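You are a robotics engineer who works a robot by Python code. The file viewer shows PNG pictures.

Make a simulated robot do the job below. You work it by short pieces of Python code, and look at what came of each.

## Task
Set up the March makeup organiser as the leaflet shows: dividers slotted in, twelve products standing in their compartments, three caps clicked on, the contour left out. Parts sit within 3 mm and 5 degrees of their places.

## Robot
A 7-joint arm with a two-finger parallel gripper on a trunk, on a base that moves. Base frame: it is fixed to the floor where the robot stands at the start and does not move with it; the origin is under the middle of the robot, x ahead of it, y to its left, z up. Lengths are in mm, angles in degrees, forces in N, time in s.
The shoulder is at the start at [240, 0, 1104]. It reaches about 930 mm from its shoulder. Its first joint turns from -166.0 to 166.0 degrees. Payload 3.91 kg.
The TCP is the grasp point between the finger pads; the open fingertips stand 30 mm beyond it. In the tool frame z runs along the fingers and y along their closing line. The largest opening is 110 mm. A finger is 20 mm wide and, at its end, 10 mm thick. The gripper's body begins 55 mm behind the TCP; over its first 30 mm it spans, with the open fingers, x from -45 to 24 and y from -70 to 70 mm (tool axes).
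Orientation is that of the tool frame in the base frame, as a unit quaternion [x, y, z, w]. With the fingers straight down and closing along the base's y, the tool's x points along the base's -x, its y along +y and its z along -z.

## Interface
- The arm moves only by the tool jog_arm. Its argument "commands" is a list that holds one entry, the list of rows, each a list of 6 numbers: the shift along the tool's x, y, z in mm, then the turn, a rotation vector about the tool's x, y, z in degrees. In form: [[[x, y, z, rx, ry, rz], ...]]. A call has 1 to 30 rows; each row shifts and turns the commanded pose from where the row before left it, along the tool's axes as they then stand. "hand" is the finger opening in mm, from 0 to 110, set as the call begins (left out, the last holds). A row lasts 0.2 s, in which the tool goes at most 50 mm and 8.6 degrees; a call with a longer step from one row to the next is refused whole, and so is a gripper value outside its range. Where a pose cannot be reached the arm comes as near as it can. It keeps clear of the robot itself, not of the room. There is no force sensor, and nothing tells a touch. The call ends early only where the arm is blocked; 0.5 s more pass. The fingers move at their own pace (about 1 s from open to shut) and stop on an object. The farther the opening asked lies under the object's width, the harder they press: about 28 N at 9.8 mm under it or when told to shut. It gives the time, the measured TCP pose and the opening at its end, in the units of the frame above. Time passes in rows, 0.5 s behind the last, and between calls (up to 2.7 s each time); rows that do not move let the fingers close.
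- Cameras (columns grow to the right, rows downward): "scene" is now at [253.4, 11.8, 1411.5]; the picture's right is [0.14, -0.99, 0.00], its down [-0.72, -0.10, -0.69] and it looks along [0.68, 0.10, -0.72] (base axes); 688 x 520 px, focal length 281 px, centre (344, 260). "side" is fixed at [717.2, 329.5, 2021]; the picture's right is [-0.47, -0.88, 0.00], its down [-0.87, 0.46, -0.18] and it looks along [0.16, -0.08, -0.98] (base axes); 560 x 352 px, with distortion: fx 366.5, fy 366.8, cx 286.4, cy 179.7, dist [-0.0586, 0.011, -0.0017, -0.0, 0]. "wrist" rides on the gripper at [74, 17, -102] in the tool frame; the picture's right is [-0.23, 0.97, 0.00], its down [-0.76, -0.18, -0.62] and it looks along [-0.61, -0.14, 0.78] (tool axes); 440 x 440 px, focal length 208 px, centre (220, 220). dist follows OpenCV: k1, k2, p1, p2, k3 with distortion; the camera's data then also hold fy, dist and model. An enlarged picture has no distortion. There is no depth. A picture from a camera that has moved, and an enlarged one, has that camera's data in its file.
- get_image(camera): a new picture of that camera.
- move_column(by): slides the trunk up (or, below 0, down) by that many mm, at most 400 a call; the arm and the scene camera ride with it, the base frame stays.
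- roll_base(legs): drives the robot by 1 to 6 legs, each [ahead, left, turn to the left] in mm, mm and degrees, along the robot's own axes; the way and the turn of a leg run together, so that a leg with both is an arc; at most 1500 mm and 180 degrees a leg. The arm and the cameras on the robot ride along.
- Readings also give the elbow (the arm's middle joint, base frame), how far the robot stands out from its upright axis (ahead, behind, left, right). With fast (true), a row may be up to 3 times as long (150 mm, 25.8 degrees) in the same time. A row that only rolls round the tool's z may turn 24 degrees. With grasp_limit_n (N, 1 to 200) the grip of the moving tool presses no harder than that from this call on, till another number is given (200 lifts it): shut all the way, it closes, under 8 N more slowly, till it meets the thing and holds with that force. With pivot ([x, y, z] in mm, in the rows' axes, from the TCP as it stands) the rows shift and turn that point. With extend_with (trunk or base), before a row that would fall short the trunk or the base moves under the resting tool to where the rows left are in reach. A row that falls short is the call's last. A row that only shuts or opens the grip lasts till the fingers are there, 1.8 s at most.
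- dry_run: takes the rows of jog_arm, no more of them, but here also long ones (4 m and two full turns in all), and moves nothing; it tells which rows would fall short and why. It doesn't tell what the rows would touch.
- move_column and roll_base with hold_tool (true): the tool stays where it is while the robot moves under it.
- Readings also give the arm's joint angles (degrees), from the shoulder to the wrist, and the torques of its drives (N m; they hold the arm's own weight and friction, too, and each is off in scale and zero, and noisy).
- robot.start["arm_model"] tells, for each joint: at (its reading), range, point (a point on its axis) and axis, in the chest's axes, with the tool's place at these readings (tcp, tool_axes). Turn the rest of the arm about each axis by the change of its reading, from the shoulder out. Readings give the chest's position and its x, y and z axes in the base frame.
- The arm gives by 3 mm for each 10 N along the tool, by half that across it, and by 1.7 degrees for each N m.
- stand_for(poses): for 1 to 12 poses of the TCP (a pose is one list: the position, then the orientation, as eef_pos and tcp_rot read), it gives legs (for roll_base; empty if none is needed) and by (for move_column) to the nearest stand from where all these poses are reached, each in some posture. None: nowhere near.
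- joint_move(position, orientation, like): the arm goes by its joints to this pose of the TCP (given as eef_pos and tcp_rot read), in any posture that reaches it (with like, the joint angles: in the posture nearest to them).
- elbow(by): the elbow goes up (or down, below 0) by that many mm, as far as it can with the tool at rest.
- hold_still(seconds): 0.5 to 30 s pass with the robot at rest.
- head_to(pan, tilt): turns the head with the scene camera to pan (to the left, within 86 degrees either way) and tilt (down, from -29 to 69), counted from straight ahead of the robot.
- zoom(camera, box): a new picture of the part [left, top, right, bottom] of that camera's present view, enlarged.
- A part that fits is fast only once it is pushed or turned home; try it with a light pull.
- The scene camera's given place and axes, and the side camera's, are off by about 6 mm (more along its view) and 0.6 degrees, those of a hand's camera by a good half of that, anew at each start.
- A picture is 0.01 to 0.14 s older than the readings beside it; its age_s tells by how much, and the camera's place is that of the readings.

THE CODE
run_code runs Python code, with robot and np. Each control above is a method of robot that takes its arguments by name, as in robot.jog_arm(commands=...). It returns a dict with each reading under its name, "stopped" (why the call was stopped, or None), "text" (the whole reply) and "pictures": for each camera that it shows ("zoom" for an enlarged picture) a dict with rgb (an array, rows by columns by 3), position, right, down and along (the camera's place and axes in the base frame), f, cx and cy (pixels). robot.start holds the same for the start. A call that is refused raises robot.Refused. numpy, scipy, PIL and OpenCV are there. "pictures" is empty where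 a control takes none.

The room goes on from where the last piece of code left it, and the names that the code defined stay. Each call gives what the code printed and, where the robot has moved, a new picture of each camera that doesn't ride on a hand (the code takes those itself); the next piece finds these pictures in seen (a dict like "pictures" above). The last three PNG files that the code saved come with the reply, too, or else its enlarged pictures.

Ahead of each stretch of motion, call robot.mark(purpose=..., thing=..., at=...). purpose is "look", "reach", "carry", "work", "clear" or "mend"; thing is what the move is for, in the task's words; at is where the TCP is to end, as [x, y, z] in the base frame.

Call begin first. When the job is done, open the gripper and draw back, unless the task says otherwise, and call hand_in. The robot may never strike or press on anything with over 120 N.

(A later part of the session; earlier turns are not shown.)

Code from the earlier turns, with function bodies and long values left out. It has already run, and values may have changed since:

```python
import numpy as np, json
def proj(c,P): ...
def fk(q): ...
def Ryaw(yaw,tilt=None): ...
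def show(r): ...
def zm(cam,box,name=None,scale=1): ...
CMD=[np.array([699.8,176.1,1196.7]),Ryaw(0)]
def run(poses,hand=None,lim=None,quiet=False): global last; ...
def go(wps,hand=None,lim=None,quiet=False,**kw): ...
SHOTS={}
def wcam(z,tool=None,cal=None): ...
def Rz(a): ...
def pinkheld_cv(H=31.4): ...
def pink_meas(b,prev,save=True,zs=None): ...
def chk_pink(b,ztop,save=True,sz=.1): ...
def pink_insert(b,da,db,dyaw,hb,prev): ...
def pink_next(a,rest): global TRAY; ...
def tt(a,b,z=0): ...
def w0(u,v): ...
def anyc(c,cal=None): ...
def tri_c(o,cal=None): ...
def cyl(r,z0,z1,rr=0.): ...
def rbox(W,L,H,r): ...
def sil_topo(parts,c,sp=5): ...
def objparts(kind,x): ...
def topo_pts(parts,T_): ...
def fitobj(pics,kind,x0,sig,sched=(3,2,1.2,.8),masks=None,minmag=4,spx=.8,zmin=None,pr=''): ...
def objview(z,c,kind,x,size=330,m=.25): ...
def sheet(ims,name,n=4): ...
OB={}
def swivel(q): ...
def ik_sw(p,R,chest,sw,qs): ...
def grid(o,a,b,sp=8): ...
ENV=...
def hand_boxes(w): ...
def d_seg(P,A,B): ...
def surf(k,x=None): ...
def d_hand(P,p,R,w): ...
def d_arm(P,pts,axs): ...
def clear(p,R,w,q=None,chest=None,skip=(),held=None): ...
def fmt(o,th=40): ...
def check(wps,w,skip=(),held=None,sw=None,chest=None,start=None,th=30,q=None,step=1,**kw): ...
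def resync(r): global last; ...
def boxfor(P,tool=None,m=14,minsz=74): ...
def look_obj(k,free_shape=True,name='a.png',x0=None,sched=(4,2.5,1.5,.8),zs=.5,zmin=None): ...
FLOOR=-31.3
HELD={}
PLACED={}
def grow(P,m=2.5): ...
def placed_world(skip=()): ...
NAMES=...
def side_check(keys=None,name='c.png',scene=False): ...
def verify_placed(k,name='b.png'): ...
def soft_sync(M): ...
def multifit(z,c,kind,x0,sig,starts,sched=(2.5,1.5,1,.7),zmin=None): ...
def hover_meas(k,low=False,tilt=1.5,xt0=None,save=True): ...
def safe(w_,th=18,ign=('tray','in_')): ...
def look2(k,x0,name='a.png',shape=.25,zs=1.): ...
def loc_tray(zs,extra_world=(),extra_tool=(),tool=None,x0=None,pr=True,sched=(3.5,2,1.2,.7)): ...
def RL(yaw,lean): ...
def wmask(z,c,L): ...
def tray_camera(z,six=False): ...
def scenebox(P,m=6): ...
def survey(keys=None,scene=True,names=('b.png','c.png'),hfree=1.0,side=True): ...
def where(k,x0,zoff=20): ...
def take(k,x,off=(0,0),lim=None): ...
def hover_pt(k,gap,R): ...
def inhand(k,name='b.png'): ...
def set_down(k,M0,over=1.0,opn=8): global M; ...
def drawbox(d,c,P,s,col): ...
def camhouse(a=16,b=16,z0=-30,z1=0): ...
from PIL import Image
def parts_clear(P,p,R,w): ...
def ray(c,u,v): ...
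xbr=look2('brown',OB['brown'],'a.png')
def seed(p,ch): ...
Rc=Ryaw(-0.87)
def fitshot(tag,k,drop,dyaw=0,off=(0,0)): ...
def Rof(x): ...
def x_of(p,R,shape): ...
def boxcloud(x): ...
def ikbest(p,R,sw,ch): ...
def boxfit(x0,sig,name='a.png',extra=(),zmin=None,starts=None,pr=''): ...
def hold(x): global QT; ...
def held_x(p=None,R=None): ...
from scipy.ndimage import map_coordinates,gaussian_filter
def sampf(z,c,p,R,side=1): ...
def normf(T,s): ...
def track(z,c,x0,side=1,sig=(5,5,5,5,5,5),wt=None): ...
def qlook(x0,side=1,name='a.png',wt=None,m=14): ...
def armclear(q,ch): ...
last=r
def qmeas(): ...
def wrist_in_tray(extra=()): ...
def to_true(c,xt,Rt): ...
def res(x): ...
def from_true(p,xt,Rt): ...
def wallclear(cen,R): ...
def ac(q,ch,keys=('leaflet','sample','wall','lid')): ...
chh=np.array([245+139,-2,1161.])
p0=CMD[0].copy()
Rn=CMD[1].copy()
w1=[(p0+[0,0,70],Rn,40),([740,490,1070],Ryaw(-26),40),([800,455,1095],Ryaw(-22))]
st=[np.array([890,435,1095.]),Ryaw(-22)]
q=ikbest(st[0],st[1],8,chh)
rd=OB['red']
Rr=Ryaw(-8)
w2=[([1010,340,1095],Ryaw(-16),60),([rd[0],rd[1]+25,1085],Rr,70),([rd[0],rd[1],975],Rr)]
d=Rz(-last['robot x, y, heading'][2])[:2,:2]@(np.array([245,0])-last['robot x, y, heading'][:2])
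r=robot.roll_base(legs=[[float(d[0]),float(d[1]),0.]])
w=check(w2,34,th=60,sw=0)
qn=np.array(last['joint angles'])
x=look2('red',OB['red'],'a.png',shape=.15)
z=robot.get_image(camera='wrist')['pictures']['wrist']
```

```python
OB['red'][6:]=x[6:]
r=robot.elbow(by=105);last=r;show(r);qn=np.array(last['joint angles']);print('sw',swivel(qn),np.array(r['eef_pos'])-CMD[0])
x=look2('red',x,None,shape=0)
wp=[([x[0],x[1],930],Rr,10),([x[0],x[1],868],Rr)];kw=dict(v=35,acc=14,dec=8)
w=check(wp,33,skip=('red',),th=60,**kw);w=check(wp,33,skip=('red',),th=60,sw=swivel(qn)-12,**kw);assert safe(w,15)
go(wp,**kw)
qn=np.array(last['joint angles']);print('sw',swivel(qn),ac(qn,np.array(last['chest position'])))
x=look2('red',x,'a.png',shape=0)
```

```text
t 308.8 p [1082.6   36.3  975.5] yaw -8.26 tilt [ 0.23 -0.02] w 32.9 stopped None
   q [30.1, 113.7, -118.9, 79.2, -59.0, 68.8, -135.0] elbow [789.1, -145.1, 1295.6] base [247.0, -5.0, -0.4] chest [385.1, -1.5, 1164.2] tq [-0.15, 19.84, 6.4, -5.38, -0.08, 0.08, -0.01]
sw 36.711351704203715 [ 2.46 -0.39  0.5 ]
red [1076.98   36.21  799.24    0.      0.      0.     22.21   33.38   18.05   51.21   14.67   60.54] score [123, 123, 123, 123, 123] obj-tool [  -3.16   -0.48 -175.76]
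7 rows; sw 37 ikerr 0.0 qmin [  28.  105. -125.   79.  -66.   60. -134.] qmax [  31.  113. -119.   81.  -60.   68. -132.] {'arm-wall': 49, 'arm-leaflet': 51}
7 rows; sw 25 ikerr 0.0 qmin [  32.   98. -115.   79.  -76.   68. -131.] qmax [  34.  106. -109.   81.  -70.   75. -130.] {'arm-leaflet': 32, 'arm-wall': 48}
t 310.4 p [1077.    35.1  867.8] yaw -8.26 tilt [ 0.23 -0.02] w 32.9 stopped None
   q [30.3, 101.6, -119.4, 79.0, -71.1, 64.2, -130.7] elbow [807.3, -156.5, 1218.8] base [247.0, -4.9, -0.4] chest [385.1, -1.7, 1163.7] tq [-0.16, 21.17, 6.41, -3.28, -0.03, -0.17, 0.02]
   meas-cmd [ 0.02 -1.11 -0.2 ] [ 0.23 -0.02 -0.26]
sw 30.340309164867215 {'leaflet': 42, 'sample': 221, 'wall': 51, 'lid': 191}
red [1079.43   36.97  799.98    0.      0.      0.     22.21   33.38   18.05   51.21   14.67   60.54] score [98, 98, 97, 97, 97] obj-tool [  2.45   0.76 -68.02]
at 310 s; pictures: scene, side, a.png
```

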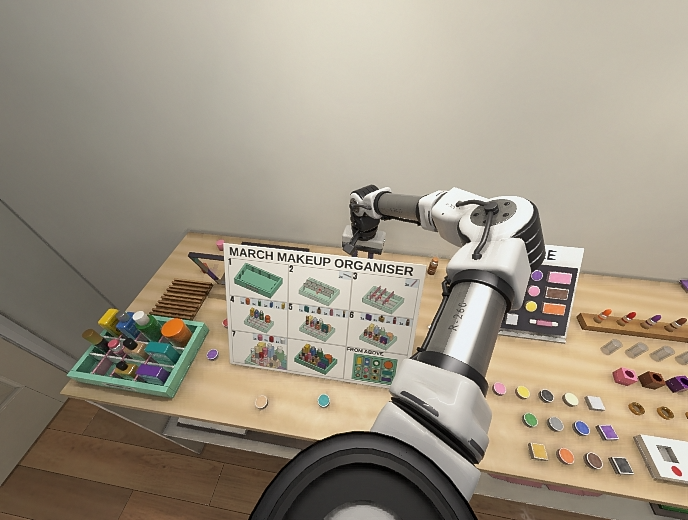

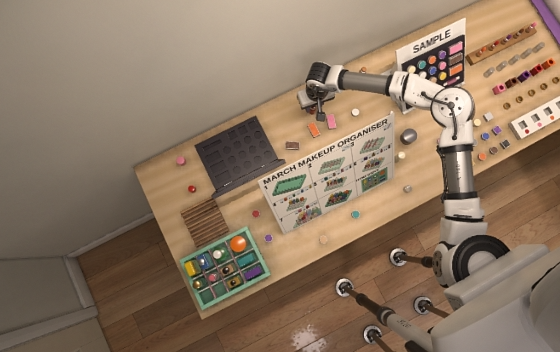

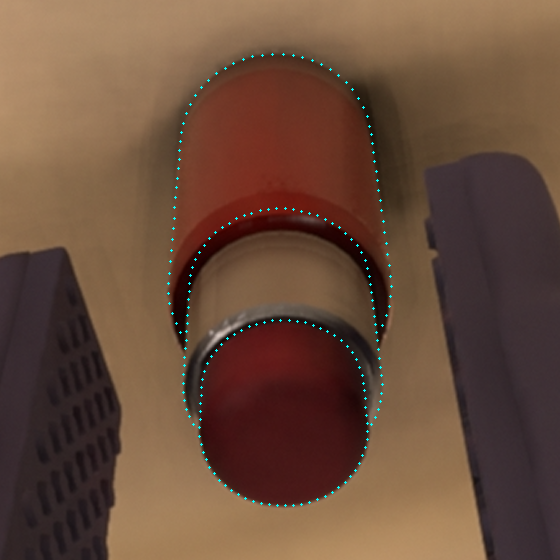

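```python
def profile(z,c,x,radii,name=None):
    u=c['position'][:2]-x[:2];u/=np.linalg.norm(u);hs=np.arange(20,66,.1);I=z['rgb'].astype(float);out=[]
    a0=np.arctan2(u[1],u[0])
    for r in radii:
        an=a0+np.radians(np.linspace(-35,35,15));V=[]
        for a in an:
            q=proj(c,np.c_[np.full(len(hs),x[0]+r*np.cos(a)),np.full(len(hs),x[1]+r*np.sin(a)),x[2]+hs]);V.append(np.array([map_coordinates(I[...,k],[q[:,1]-.5,q[:,0]-.5],order=1) for k in range(3)]).T)
        V=np.mean(V,0);g=np.linalg.norm(np.gradient(gaussian_filter(V,(2,0)),axis=0),axis=1)*10
        pk=[(round(hs[i],1),round(g[i])) for i in range(1,len(g)-1) if g[i]>g[i-1] and g[i]>=g[i+1] and g[i]>4];print('  r',r,[(float(a),int(b)) for a,b in pk])
k=[k for k in SHOTS if k.startswith('red_')][-1];z=SHOTS[k][0];print('red');profile(z,wcam(z,z['cmd']),x,[11.05,9.0,7.35])
z=SHOTS['cheek_56'][0];print('cheek');profile(z,wcam(z,z['cmd']),np.array([686.83,20.42,799.05]),[13.3,11.4,9.95])
z=SHOTS['brown_51'][0];print('brown');profile(z,wcam(z,z['cmd']),xbr,[11.9,9.9,8.45])
```

```text
red
  r 11.05 [(33.9, 24), (38.6, 38), (41.9, 61), (46.2, 12), (46.7, 11), (47.8, 9), (54.9, 18), (55.8, 18), (57.0, 51), (60.4, 4), (65.5, 4)]
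  r 9.0 [(29.4, 18), (34.3, 31), (35.8, 24), (37.8, 94), (38.7, 8), (39.7, 16), (40.8, 4), (41.8, 14), (44.2, 8), (51.1, 25), (52.6, 18), (53.5, 125), (54.6, 34), (62.6, 6), (63.2, 7), (64.2, 5)]
  r 7.35 [(25.8, 16), (31.1, 31), (32.5, 25), (34.4, 80), (35.4, 5), (36.6, 16), (38.6, 14), (39.5, 14), (41.2, 7), (48.0, 21), (49.6, 6), (50.5, 142), (51.6, 49), (53.1, 6), (55.6, 4), (59.9, 7), (61.0, 7), (62.3, 4)]
cheek
  r 13.3 [(20.2, 7), (21.0, 40), (25.2, 31), (26.3, 9), (28.4, 17), (29.9, 13), (33.8, 11), (37.4, 8), (38.5, 58), (41.1, 9), (42.2, 41), (43.4, 12), (46.9, 10), (47.6, 9), (55.1, 75), (56.0, 65), (57.2, 53), (57.9, 18), (58.7, 66)]
  r 11.4 [(20.7, 22), (21.8, 8), (24.3, 20), (25.6, 8), (29.5, 9), (33.1, 5), (34.4, 46), (37.1, 8), (38.2, 62), (39.0, 9), (40.4, 12), (42.5, 12), (43.8, 10), (44.8, 6), (51.5, 108), (52.4, 90), (53.9, 114), (54.6, 42), (55.3, 78)]
  r 9.95 [(20.7, 17), (22.1, 7), (26.5, 9), (31.3, 39), (33.3, 6), (35.1, 53), (36.0, 5), (37.1, 12), (39.4, 11), (40.0, 11), (48.7, 86), (49.7, 84), (51.1, 120), (51.8, 71), (52.5, 97), (59.2, 4), (63.7, 4)]
brown
  r 11.9 [(20.7, 14), (22.0, 28), (26.2, 19), (28.7, 19), (34.3, 27), (39.6, 44), (41.3, 37), (45.2, 63), (49.5, 8), (51.2, 6), (53.0, 5), (55.9, 4), (57.9, 15), (60.2, 95), (62.7, 108), (65.4, 16)]
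  r 9.9 [(22.3, 9), (27.6, 20), (32.9, 39), (34.8, 56), (36.3, 9), (38.8, 99), (40.3, 8), (43.6, 6), (44.1, 6), (45.6, 7), (47.4, 5), (51.8, 22), (54.3, 129), (57.0, 159), (64.3, 12), (65.2, 12)]
  r 8.45 [(23.1, 17), (27.6, 28), (28.3, 31), (30.0, 58), (31.7, 14), (34.1, 86), (35.8, 9), (39.3, 7), (40.7, 6), (41.2, 6), (42.5, 5), (47.4, 22), (49.9, 133), (52.8, 202), (59.9, 14), (60.5, 14), (63.2, 10), (64.1, 9), (65.4, 12)]
at 310 s; pictures: none, as the robot has not moved
```

```python
OB['red'][7]=38.2;OB['cheek'][7]=38.3;OB['brown'][6:]=xbr[6:];OB['brown'][7]=39;PLACED['cheek'][7]=38.3;x[7]=38.2
run([(np.r_[x[:2],873.2],CMD[1].copy())],quiet=True)
take('red',x);show(last)
y=look2('red',x,'a.png',shape=0)
HELD.update(off=CMD[1].T@(y[:3]-CMD[0]),zvis=y[2]-CMD[0][2]);print({k:v for k,v in HELD.items() if k!='cloud'},last['eef_pos'][2]-799.7)
hp=hover_pt('red',14,Rc);p0=CMD[0].copy()
wp=[(p0+[-3,10,190],Rr,90),([1000,350,1100],Ryaw(-5),80),([850,470,1080],Rc,70),([hp[0]-3,hp[1]-5,1010],Rc,50),(hp,Rc)]
kw=dict(acc=14,dec=9)
w=check(wp,18,held=HELD['cloud'],th=45,**kw);w=check(wp,18,held=HELD['cloud'],th=45,sw=18,**kw)
```

```text
grip width 16.7
t 311.8 p [1080.1   37.8  875.1] yaw -8.26 tilt [ 0.23 -0.02] w 16.7 stopped None
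   q [30.1, 102.0, -118.9, 78.6, -70.8, 64.8, -130.9] elbow [808.1, -158.4, 1218.6] base [247.0, -4.9, -0.4] chest [385.0, -1.7, 1163.7] tq [0.08, 20.83, 6.81, -3.33, 0.01, -0.05, -0.06]
red [1079.69   36.47  798.92    0.      0.      0.     22.21   38.2    18.05   51.21   14.67   60.54] score [46, 46, 45, 45, 44] obj-tool [  0.26  -0.5  -74.28]
{'k': 'red', 'off': array([-0.33, -0.46, 74.28]), 'dyaw': np.float64(8.000000000000002), 'drop': np.float64(74.12091360771774), 'w': 16.7, 'zvis': np.float64(-74.27507539904548)} 75.39999999999998
25 rows; sw 30 ikerr 0.0 qmin [ -38.  103. -119.   71.  -71.   65. -132.] qmax [  32.  118. -106.   81.  -58.   84.  -76.] {'held-tray': 17, 'held-in_cheek': 22, 'held-in_glow': 22, 'hand-in_masc': 31, 'held-in_base': 36, 'hand-in_cheek': 38, 'hand-in_base': 38, 'hand-in_glow': 38, 'held-lid': 38, 'held-in_masc': 40}
25 rows; sw 18 ikerr 0.0 qmin [ -36.   95. -109.   71.  -81.   73. -129.] qmax [ 35. 111. -96.  81. -68.  90. -73.] {'held-tray': 17, 'held-in_cheek': 22, 'held-in_glow': 22, 'arm-leaflet': 29, 'hand-in_masc': 31, 'held-in_base': 36, 'hand-in_cheek': 38, 'hand-in_base': 38, 'hand-in_glow': 38, 'held-lid': 38, 'held-in_masc': 40}
at 312 s; pictures: scene, side, a.png
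```

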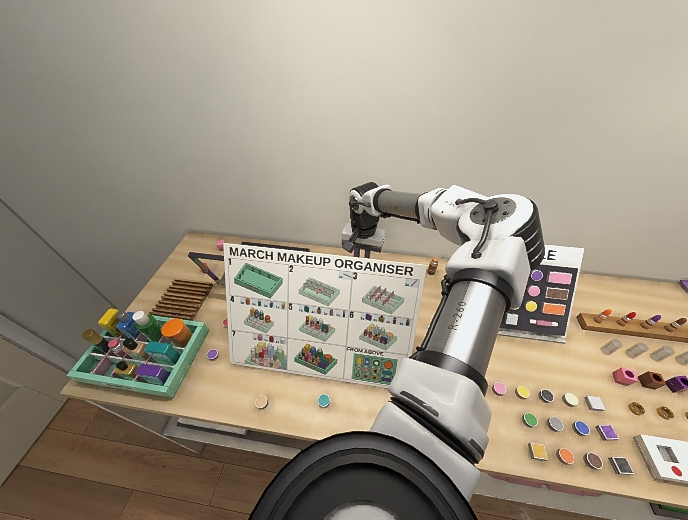

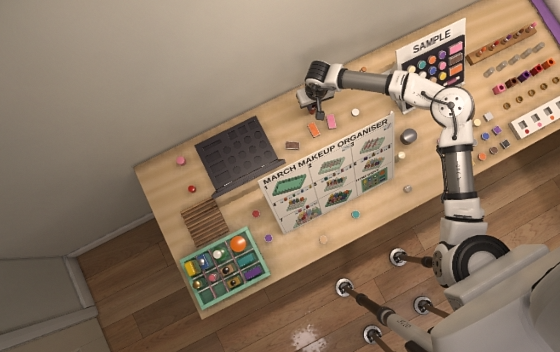

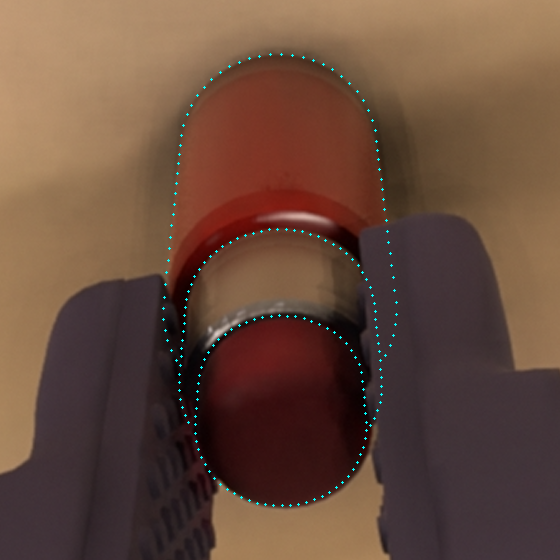

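```python
HELD['off'][1]=0
robot.mark(purpose='carry',thing=NAMES['red'],at=[float(v) for v in (hp+[0,0,FLOOR-14]).round()])
go(wp,**kw)
assert last['gripper_width']>15
M=hover_meas('red',tilt=1.0)
```

```text
t 317.2 p [690.8 584.  927.9] yaw -0.80 tilt [ 0.23 -0.  ] w 16.7 stopped None
   q [-35.8, 97.8, -105.5, 72.9, -77.6, 77.6, -73.2] elbow [757.2, 234.6, 1201.3] base [247.0, -4.9, -0.4] chest [385.0, -1.7, 1163.2] tq [0.14, 21.16, 7.57, -2.31, 0.04, -0.13, -0.04]
   meas-cmd [-0.85  0.52  1.18] [ 0.23 -0.    0.07]
held [ -0.05  -0.45 -72.96] [ 7.13 -0.68 -0.33] score 56 slip 1.3
tray seen [746.67 537.97 837.24  -0.21  -0.01  -0.95] n 195 med 0.30 inl 0.94 vs reading [ 0.69  0.19 -0.42]
bottom in tray [-55.81  44.07  16.69] mid [-55.92  44.21  34.89] target (-54, 44) yaw err 0.00 bottom by pick 16.67 width 16.7
at 317 s; pictures: scene, side, a.png
```

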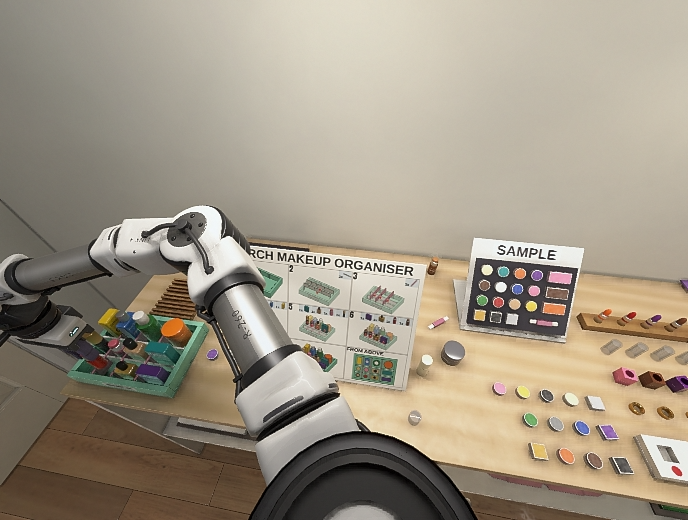

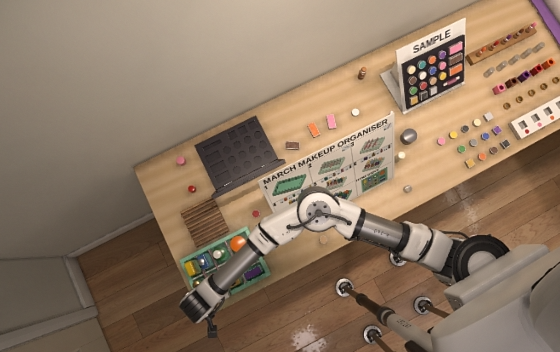

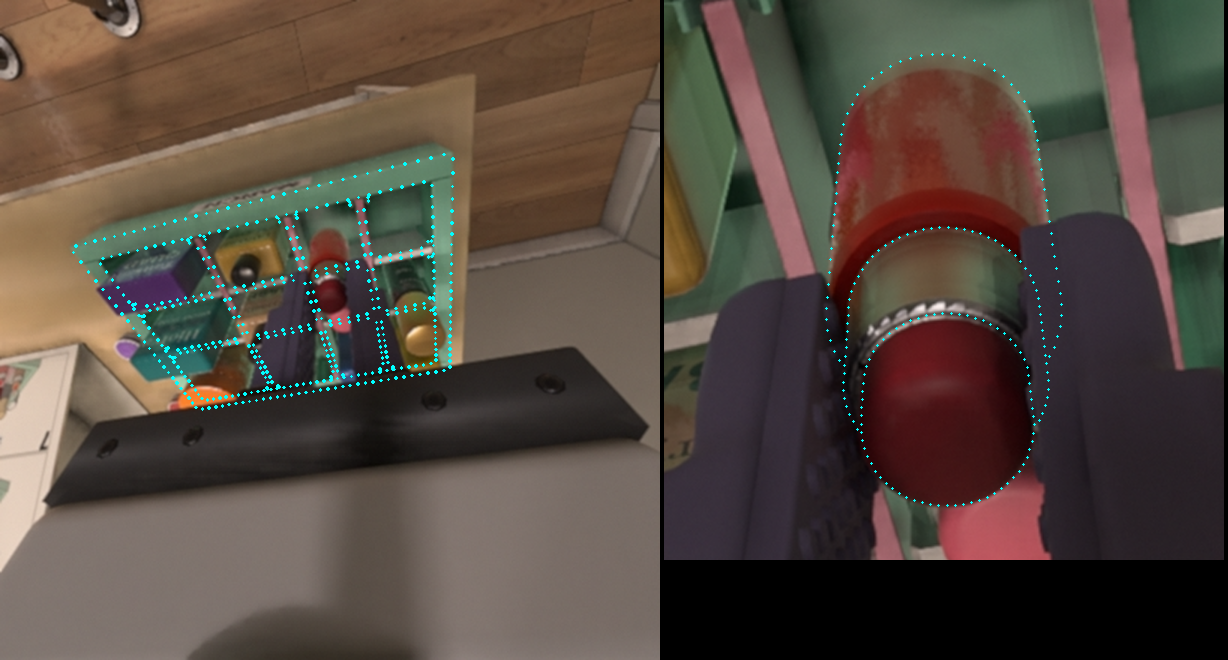

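```python
ok=set_down('red',M,over=-0.6,opn=9);print(ok);show(last)
z=robot.get_image(camera='wrist')['pictures']['wrist'];Image.fromarray(z['rgb']).resize((880,880)).save('b.png')
```

```text
held [ -0.09  -0.44 -72.95] [ 7.13 -0.68 -0.33] score 23 slip 0.0
tray seen [746.29 537.76 836.87  -0.1   -0.13  -1.04] n 170 med 0.35 inl 0.89 vs reading [ 1.25 -0.01 -1.12]
bottom in tray [-53.97  44.14 -26.39] mid [-54.04  44.32  -8.19] target (-54, 44) yaw err 0.00 bottom by pick -26.43 width 16.7
held back by 1.9 tq [-1.21, 19.39, 6.01, -1.4, 0.21, -0.14, -0.02]
tray seen [746.1  537.48 835.14   0.14  -0.01  -0.89] n 165 med 0.41 inl 0.87 vs reading [ 0.95  0.07 -1.34]
obj-tool [ -0.15   0.04 -73.28] yaw 8.023114329520991 in tray [-53.65  44.67 -29.58] [24, 24, 24, 24, 24]
True
t 320.2 p [692.9 583.8 880. ] yaw -0.80 tilt [ 0.23 -0.12] w 25.3 stopped None
   q [-36.5, 94.0, -108.0, 71.6, -80.4, 74.2, -73.2] elbow [755.7, 238.7, 1176.7] base [247.0, -4.9, -0.4] chest [385.0, -1.7, 1163.2] tq [-0.39, 20.61, 7.39, -2.26, 0.11, -0.07, 0.03]
at 320 s; pictures: scene, side, a.png, b.png
```

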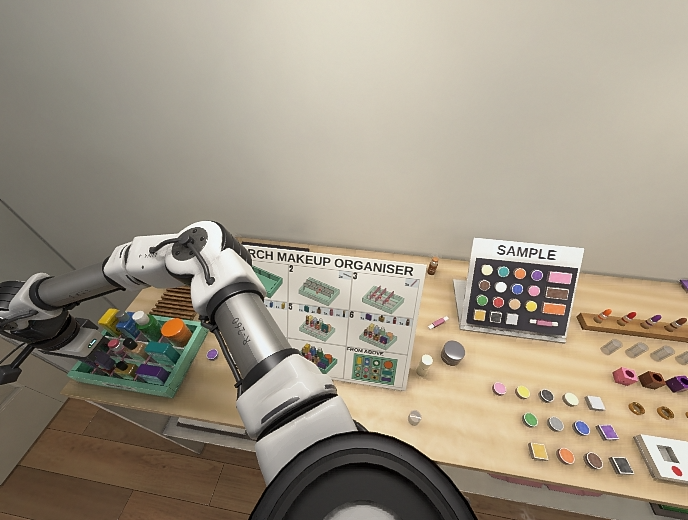

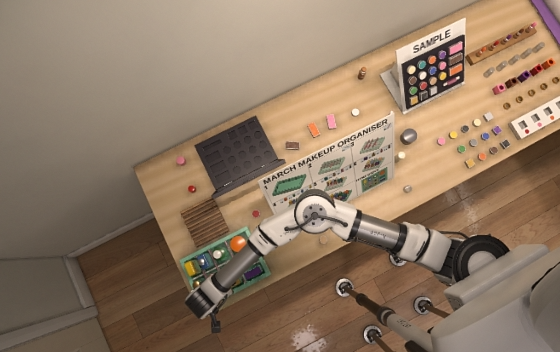

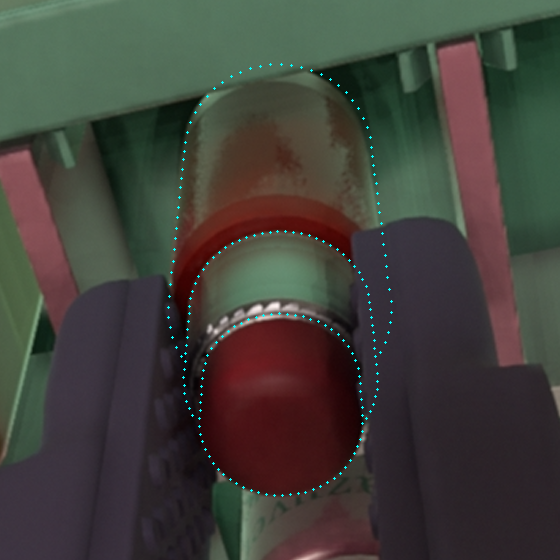

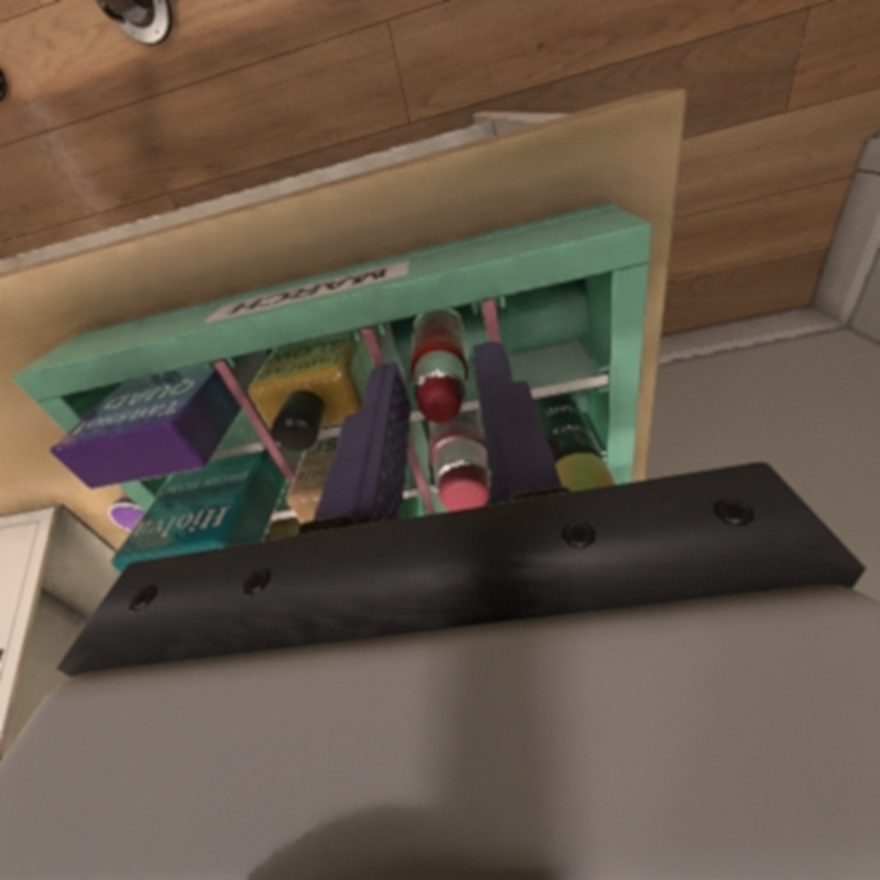

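```python
br=OB['brown'];br[:2]=[1112.3,-180.6];Rbr=Ryaw(-26);p0=CMD[0].copy()
wp=[(p0+[0,0,90],Rc,45),([780,440,1100],Ryaw(-6),70),([890,215,1150],Ryaw(-14),80),([1030,-30,1130],Rbr,70),([br[0]-2,br[1]+6,1050],Rbr,55),([br[0]-1,br[1]+2,935],Rbr)]
kw=dict(acc=16,dec=9)
w=check(wp,26,skip=('in_red',),th=45,**kw);w=check(wp,26,skip=('in_red',),th=45,sw=0,**kw);assert safe(w,14)
robot.mark(purpose='reach',thing=NAMES['brown'],at=[1112.,-181.,874.])
go(wp,**kw)
qn=np.array(last['joint angles']);print('sw',swivel(qn),ac(qn,np.array(last['chest position'])))
x=look2('brown',br,'a.png',shape=0)
z=robot.get_image(camera='wrist')['pictures']['wrist'];Image.fromarray(z['rgb']).resize((880,880)).save('b.png')
s=survey(['red','glow','cheek'],scene=False,names=('c.png',))
```

```text
28 rows; sw 17 ikerr 0.0 qmin [ -36.   95. -108.   63.  -80.   75. -139.] qmax [ 49. 116. -82. 104. -62.  91. -72.] {'hand-sample': 10, 'hand-in_glow': 12, 'hand-tray': 19, 'hand-in_base': 23, 'hand-wall': 23, 'hand-in_cheek': 24, 'arm-wall': 24, 'hand-in_masc': 25, 'hand-brown': 44}
28 rows; sw 0 ikerr 0.0 qmin [ -34.   85.  -94.   63.  -94.   85. -138.] qmax [ 49. 103. -72. 104. -72. 103. -70.] {'hand-sample': 10, 'hand-in_glow': 12, 'hand-tray': 19, 'hand-in_base': 23, 'hand-wall': 23, 'arm-wall': 23, 'hand-in_cheek': 24, 'hand-in_masc': 25, 'hand-brown': 44}
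Traceback (most recent call last):
  File "code150", line 5, in <module>
    w=check(wp,26,skip=('in_red',),th=45,**kw);w=check(wp,26,skip=('in_red',),th=45,sw=0,**kw);assert safe(w,14)
                                                                                                      ~~~~^^^^^^
AssertionError
at 320 s; pictures: none, as the robot has not moved
```

```python
wp[-1]=([br[0]-1,br[1]+2,955],Rbr)
w=check(wp,26,skip=('in_red',),th=45,**kw);assert safe(w,14)
robot.mark(purpose='reach',thing=NAMES['brown'],at=[1112.,-181.,874.])
go(wp,**kw)
qn=np.array(last['joint angles']);print('sw',swivel(qn),ac(qn,np.array(last['chest position'])))
x=look2('brown',br,'a.png',shape=0)
zm('side',[330,15,420,105],'b.png',1.5)
s=survey(['red','glow','cheek'],scene=False,names=('c.png',))
```

```text
28 rows; sw 17 ikerr 0.0 qmin [ -36.   95. -108.   63.  -80.   75. -140.] qmax [ 49. 116. -82. 104. -62.  91. -72.] {'hand-in_glow': 11, 'hand-tray': 19, 'hand-in_base': 23, 'hand-wall': 23, 'hand-in_cheek': 24, 'arm-wall': 24, 'hand-sample': 24, 'hand-in_masc': 25}
t 326.2 p [1113.4 -179.3  955.5] yaw -26.13 tilt [ 0.09 -0.14] w 25.3 stopped None
   q [46.7, 91.0, -92.1, 62.3, -88.1, 88.6, -138.7] elbow [755.7, -240.5, 1167.4] base [247.0, -4.9, -0.4] chest [384.6, -1.5, 1161.8] tq [-0.45, 22.2, 6.89, -1.61, 0.03, -0.14, 0.01]
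   meas-cmd [ 2.1 -0.7  0.5] [ 0.09 -0.14 -0.13]
sw 2.3479312758810003 {'leaflet': 98, 'sample': 134, 'wall': 21, 'lid': 412}
brown [1110.98 -180.48  799.66    0.      0.      0.     23.76   39.     19.81   52.67   16.94   61.25] score [133, 133, 132, 132, 132] obj-tool [  -0.32   -1.88 -155.34]
side tray [745.38 538.54 838.61  -0.93] 408 0.29
   red     off by (-0.1, 0.8, 0.0) mm, 0.0 deg [17, 12, 13, 18, 14]
   glow    off by (-0.3, 0.9, 0.0) mm, -0.1 deg [20, 14, 9, 24, 12]
   cheek   off by (-0.5, -1.1, 0.0) mm, 0.0 deg [13, 11, 17, 14, 18]
at 326 s; pictures: scene, side, a.png, b.png, c.png
```

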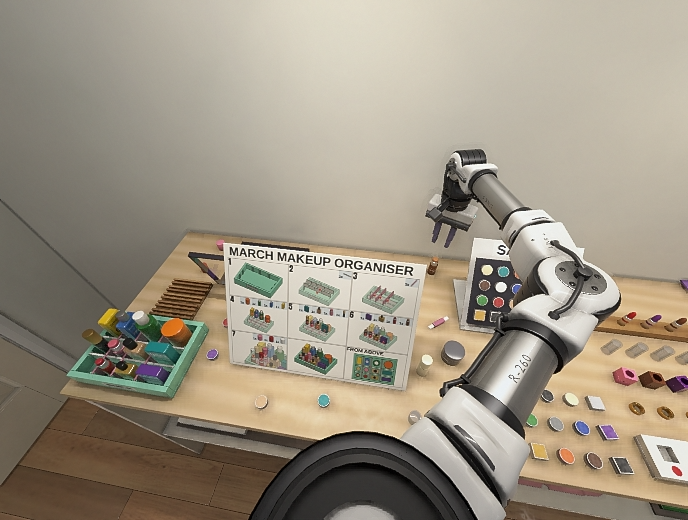

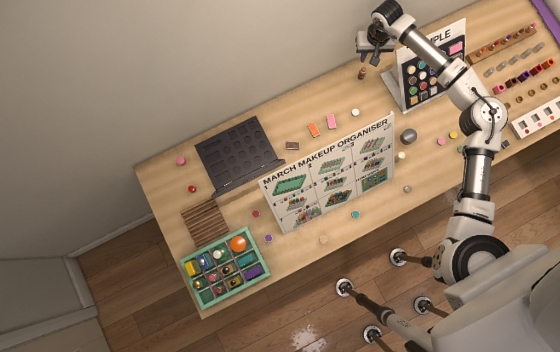

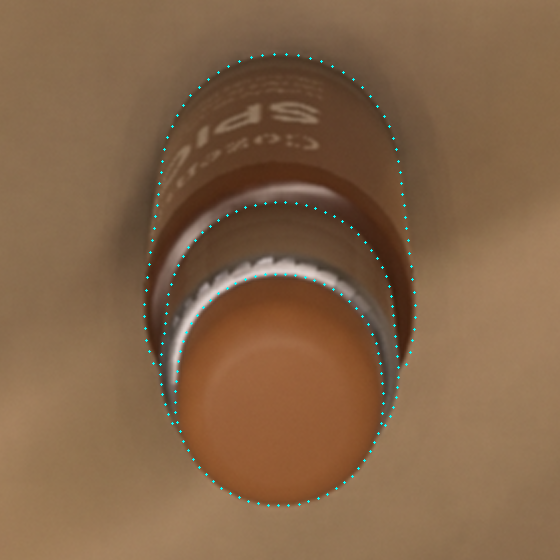

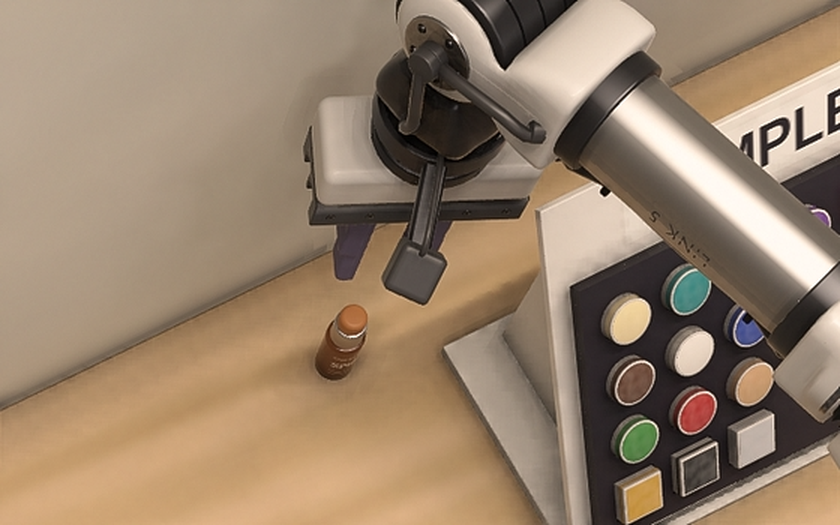

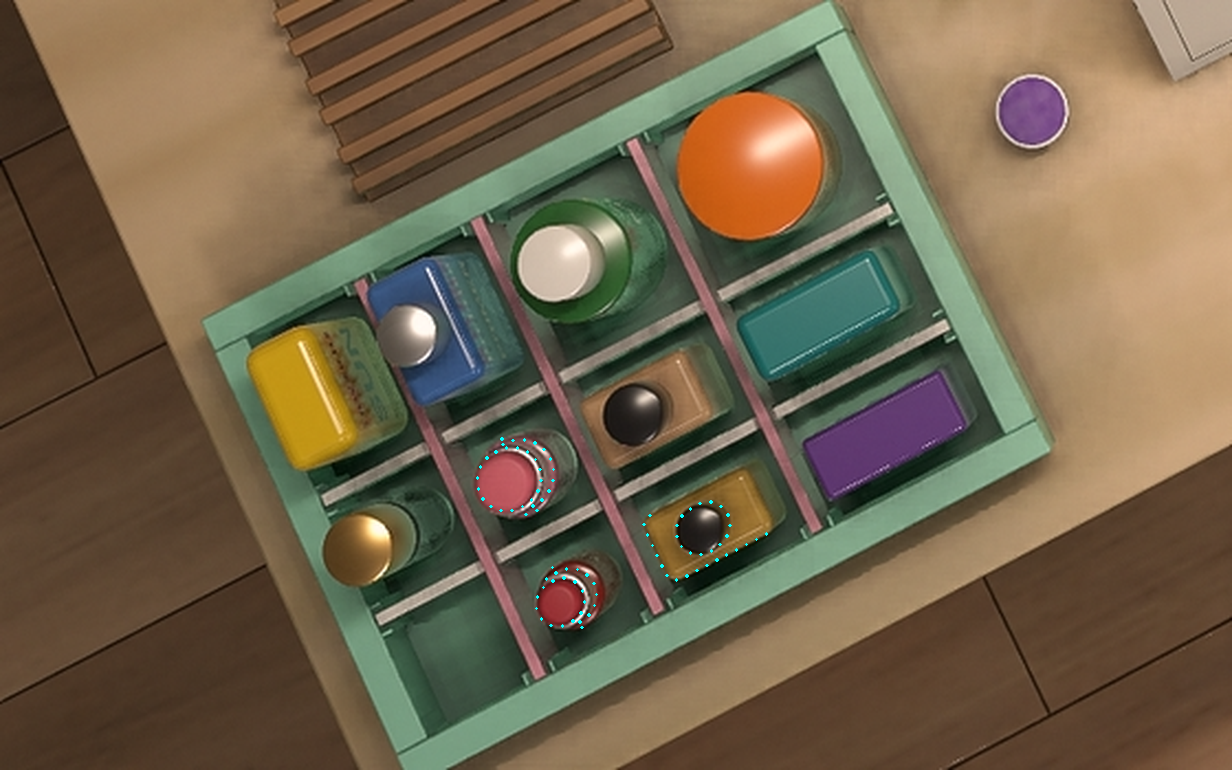

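```python
wp=[([x[0]+1.5,x[1]+2,905],Rbr,8),([x[0]+1.5,x[1],874],Rbr)];kw=dict(v=26,acc=11,dec=7)
w=check(wp,34,skip=('brown',),th=45,**kw);assert safe(w,7)
go(wp,hand=34,**kw)
x=look2('brown',x,'a.png',shape=0)
assert abs(x[2]-CMD[0][2]+74.5)<2.5 and np.linalg.norm(x[:2]-CMD[0][:2])<4
take('brown',x);show(last)
y=look2('brown',x,'b.png',shape=0)
print({k:v for k,v in HELD.items() if k!='cloud'},last['eef_pos'][2]-799.7)
hp=hover_pt('brown',14,Rc);p0=CMD[0].copy()
wp=[(p0+[0,4,140],Rbr,50),([1030,0,1180],Ryaw(-20),80),([850,310,1175],Ryaw(-8),80),([hp[0]-3,hp[1]-8,1040],Rc,70),(hp,Rc)]
kw=dict(acc=14,dec=9)
w=check(wp,19,held=HELD['cloud'],th=45,**kw)
```

```text
7 rows; sw 2 ikerr 0.0 qmin [  46.   85.  -96.   60.  -92.   83. -140.] qmax [  47.   91.  -92.   63.  -88.   88. -138.] {'hand-sample': 8, 'hand-wall': 22, 'arm-wall': 23}
t 328.0 p [1113.2 -181.6  875.3] yaw -26.13 tilt [ 0.09 -0.14] w 33.7 stopped None
   q [45.8, 85.0, -95.8, 59.9, -91.4, 82.4, -139.8] elbow [756.3, -231.6, 1127.8] base [247.0, -4.9, -0.4] chest [384.6, -1.6, 1161.8] tq [-0.14, 21.45, 6.82, -0.5, -0.09, -0.12, 0.0]
   meas-cmd [ 0.72 -1.12  1.3 ] [ 0.09 -0.14 -0.13]
brown [1111.22 -179.26  798.83    0.      0.      0.     23.76   39.     19.81   52.67   16.94   61.25] score [122, 122, 122, 122, 121] obj-tool [ -1.26   1.22 -75.17]
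grip width 18.8
t 329.3 p [1111.7 -179.8  875.2] yaw -25.77 tilt [ 0.09 -0.14] w 18.8 stopped None
   q [46.0, 85.1, -95.8, 60.7, -91.5, 82.4, -139.3] elbow [758.7, -236.1, 1127.7] base [247.0, -4.9, -0.4] chest [384.5, -1.6, 1161.8] tq [-0.32, 22.09, 7.02, -0.67, 0.09, -0.05, -0.03]
brown [1111.59 -179.66  799.12    0.      0.      0.     23.76   39.     19.81   52.67   16.94   61.25] score [55, 55, 55, 55, 55] obj-tool [  0.37  -0.4  -74.88]
{'k': 'brown', 'off': array([ 0.  ,  0.  , 75.17]), 'dyaw': np.float64(26.0), 'drop': np.float64(75.21523919222636), 'w': 18.8, 'zvis': np.float64(-75.17047838445262)} 75.5
30 rows; sw 3 ikerr 0.0 qmin [ -42.   86.  -96.   58.  -91.   83. -139.] qmax [ 48. 108. -72.  99. -69. 105. -72.] {'hand-sample': 8, 'held-tray': 16, 'held-in_masc': 21, 'held-in_red': 22, 'hand-wall': 23, 'arm-wall': 24, 'hand-in_masc': 24, 'hand-in_red': 34, 'held-leaflet': 36, 'held-in_cheek': 38, 'hand-in_cheek': 43}
at 329 s; pictures: scene, side, a.png, b.png
```

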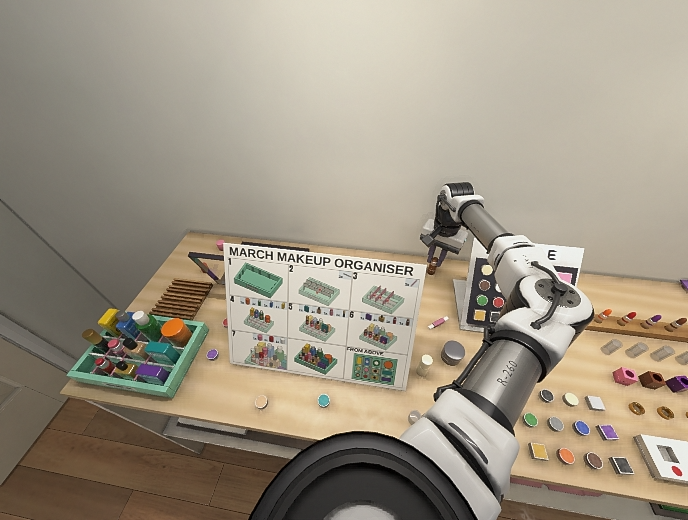

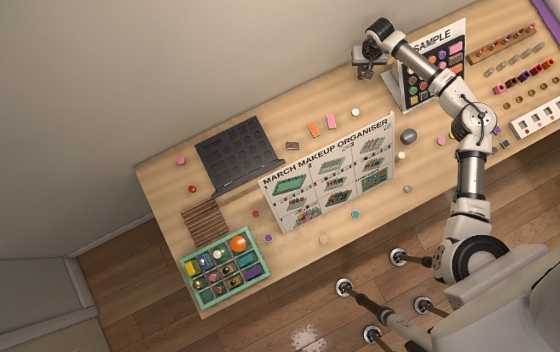

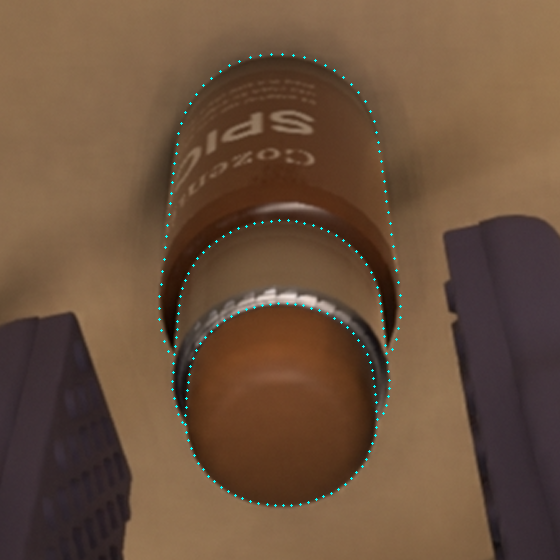

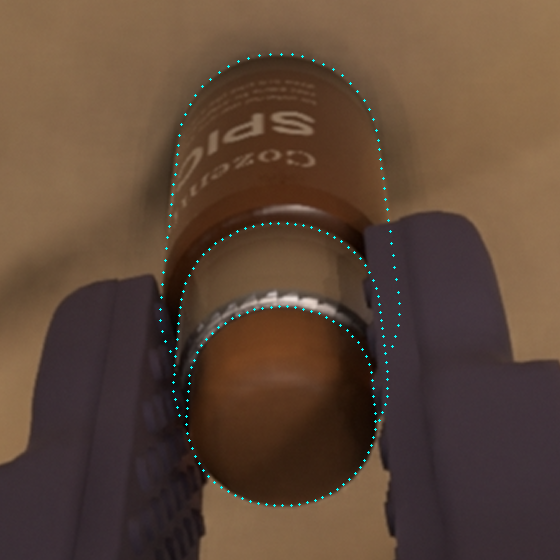

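```python
robot.mark(purpose='carry',thing=NAMES['brown'],at=[float(v) for v in (hp+[0,0,FLOOR-14]).round()])
go(wp,**kw)
assert last['gripper_width']>17
M=hover_meas('brown',tilt=1.0)
```

```text
t 335.8 p [695.1 626.  927.6] yaw -0.80 tilt [-0.23 -0.11] w 18.8 stopped None
   q [-43.3, 92.5, -99.9, 57.8, -82.6, 83.2, -78.9] elbow [723.9, 268.6, 1174.8] base [247.0, -4.9, -0.4] chest [384.6, -1.6, 1162.2] tq [0.13, 23.56, 6.93, -1.39, 0.15, 0.03, 0.03]
   meas-cmd [ 2.46 -1.01 -0.22] [-0.23 -0.11  0.07]
held [  0.26  -0.24 -73.63] [25.13 -0.54 -0.59] score 54 slip 1.5
tray seen [744.05 538.44 837.78   0.24   0.11  -0.84] n 110 med 0.26 inl 0.97 vs reading [ 0.72 -0.57 -0.99]
bottom in tray [-52.46  87.64  15.94] mid [-52.69  87.89  34.36] target (-54, 88) yaw err 0.00 bottom by pick 16.36 width 18.8
at 336 s; pictures: scene, side, a.png
```

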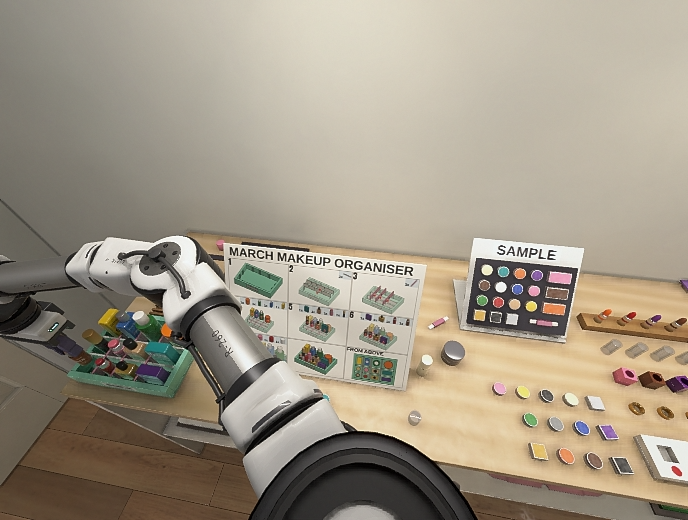

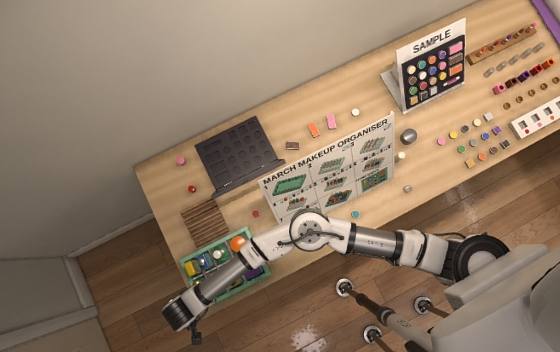

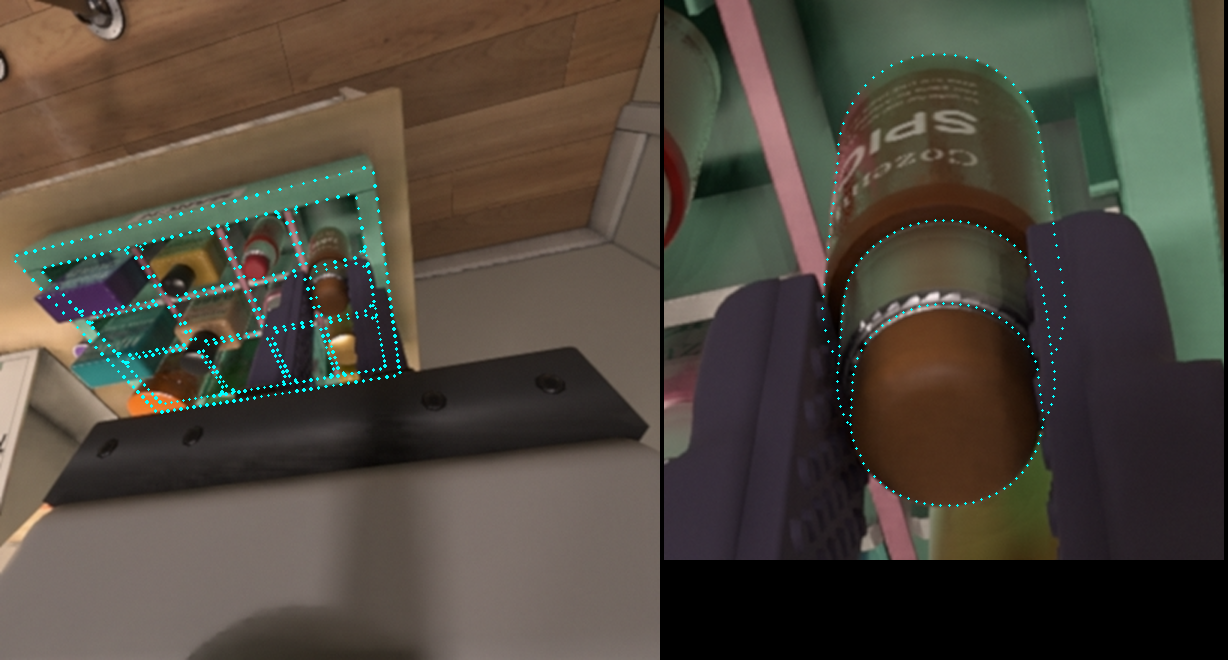

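```python
ok=set_down('brown',M,over=-0.8,opn=9);print(ok);show(last)
z=robot.get_image(camera='wrist')['pictures']['wrist'];Image.fromarray(z['rgb']).resize((880,880)).save('b.png')
zm('scene',[232,330,300,385],'c.png',1.5)
```

```text
held [  0.21  -0.21 -73.37] [25.13 -0.54 -0.59] score 26 slip 0.3
tray seen [745.79 539.01 838.06   0.23  -0.    -0.91] n 73 med 0.35 inl 0.95 vs reading [ 0.63 -0.17 -0.75]
bottom in tray [-55.45  86.92 -26.92] mid [-55.64  87.16  -8.57] target (-54, 88) yaw err 0.00 bottom by pick -26.62 width 18.8
held back by 2.3 tq [-0.62, 21.79, 5.95, -2.07, 0.16, 0.05, -0.01]
tray seen [743.8  538.21 842.04   0.12   0.11  -0.93] n 69 med 0.29 inl 0.91 vs reading [-1.78 -0.92  5.09]
obj-tool [ -0.07   0.21 -73.82] yaw 26.06091426651726 in tray [-52.4   88.86 -35.  ] [25, 25, 25, 25, 25]
NOT RELEASED, off by [1.6  0.86]
False
t 338.3 p [692.5 626.6 883.2] yaw -0.80 tilt [-0.12 -0.11] w 18.8 stopped None
   q [-44.0, 88.9, -101.7, 56.7, -84.5, 79.8, -79.1] elbow [722.7, 273.3, 1150.4] base [247.0, -4.9, -0.4] chest [384.5, -1.7, 1162.2] tq [-0.62, 21.79, 5.95, -2.07, 0.16, 0.05, -0.01]
at 338 s; pictures: scene, side, a.png, b.png, c.png
```

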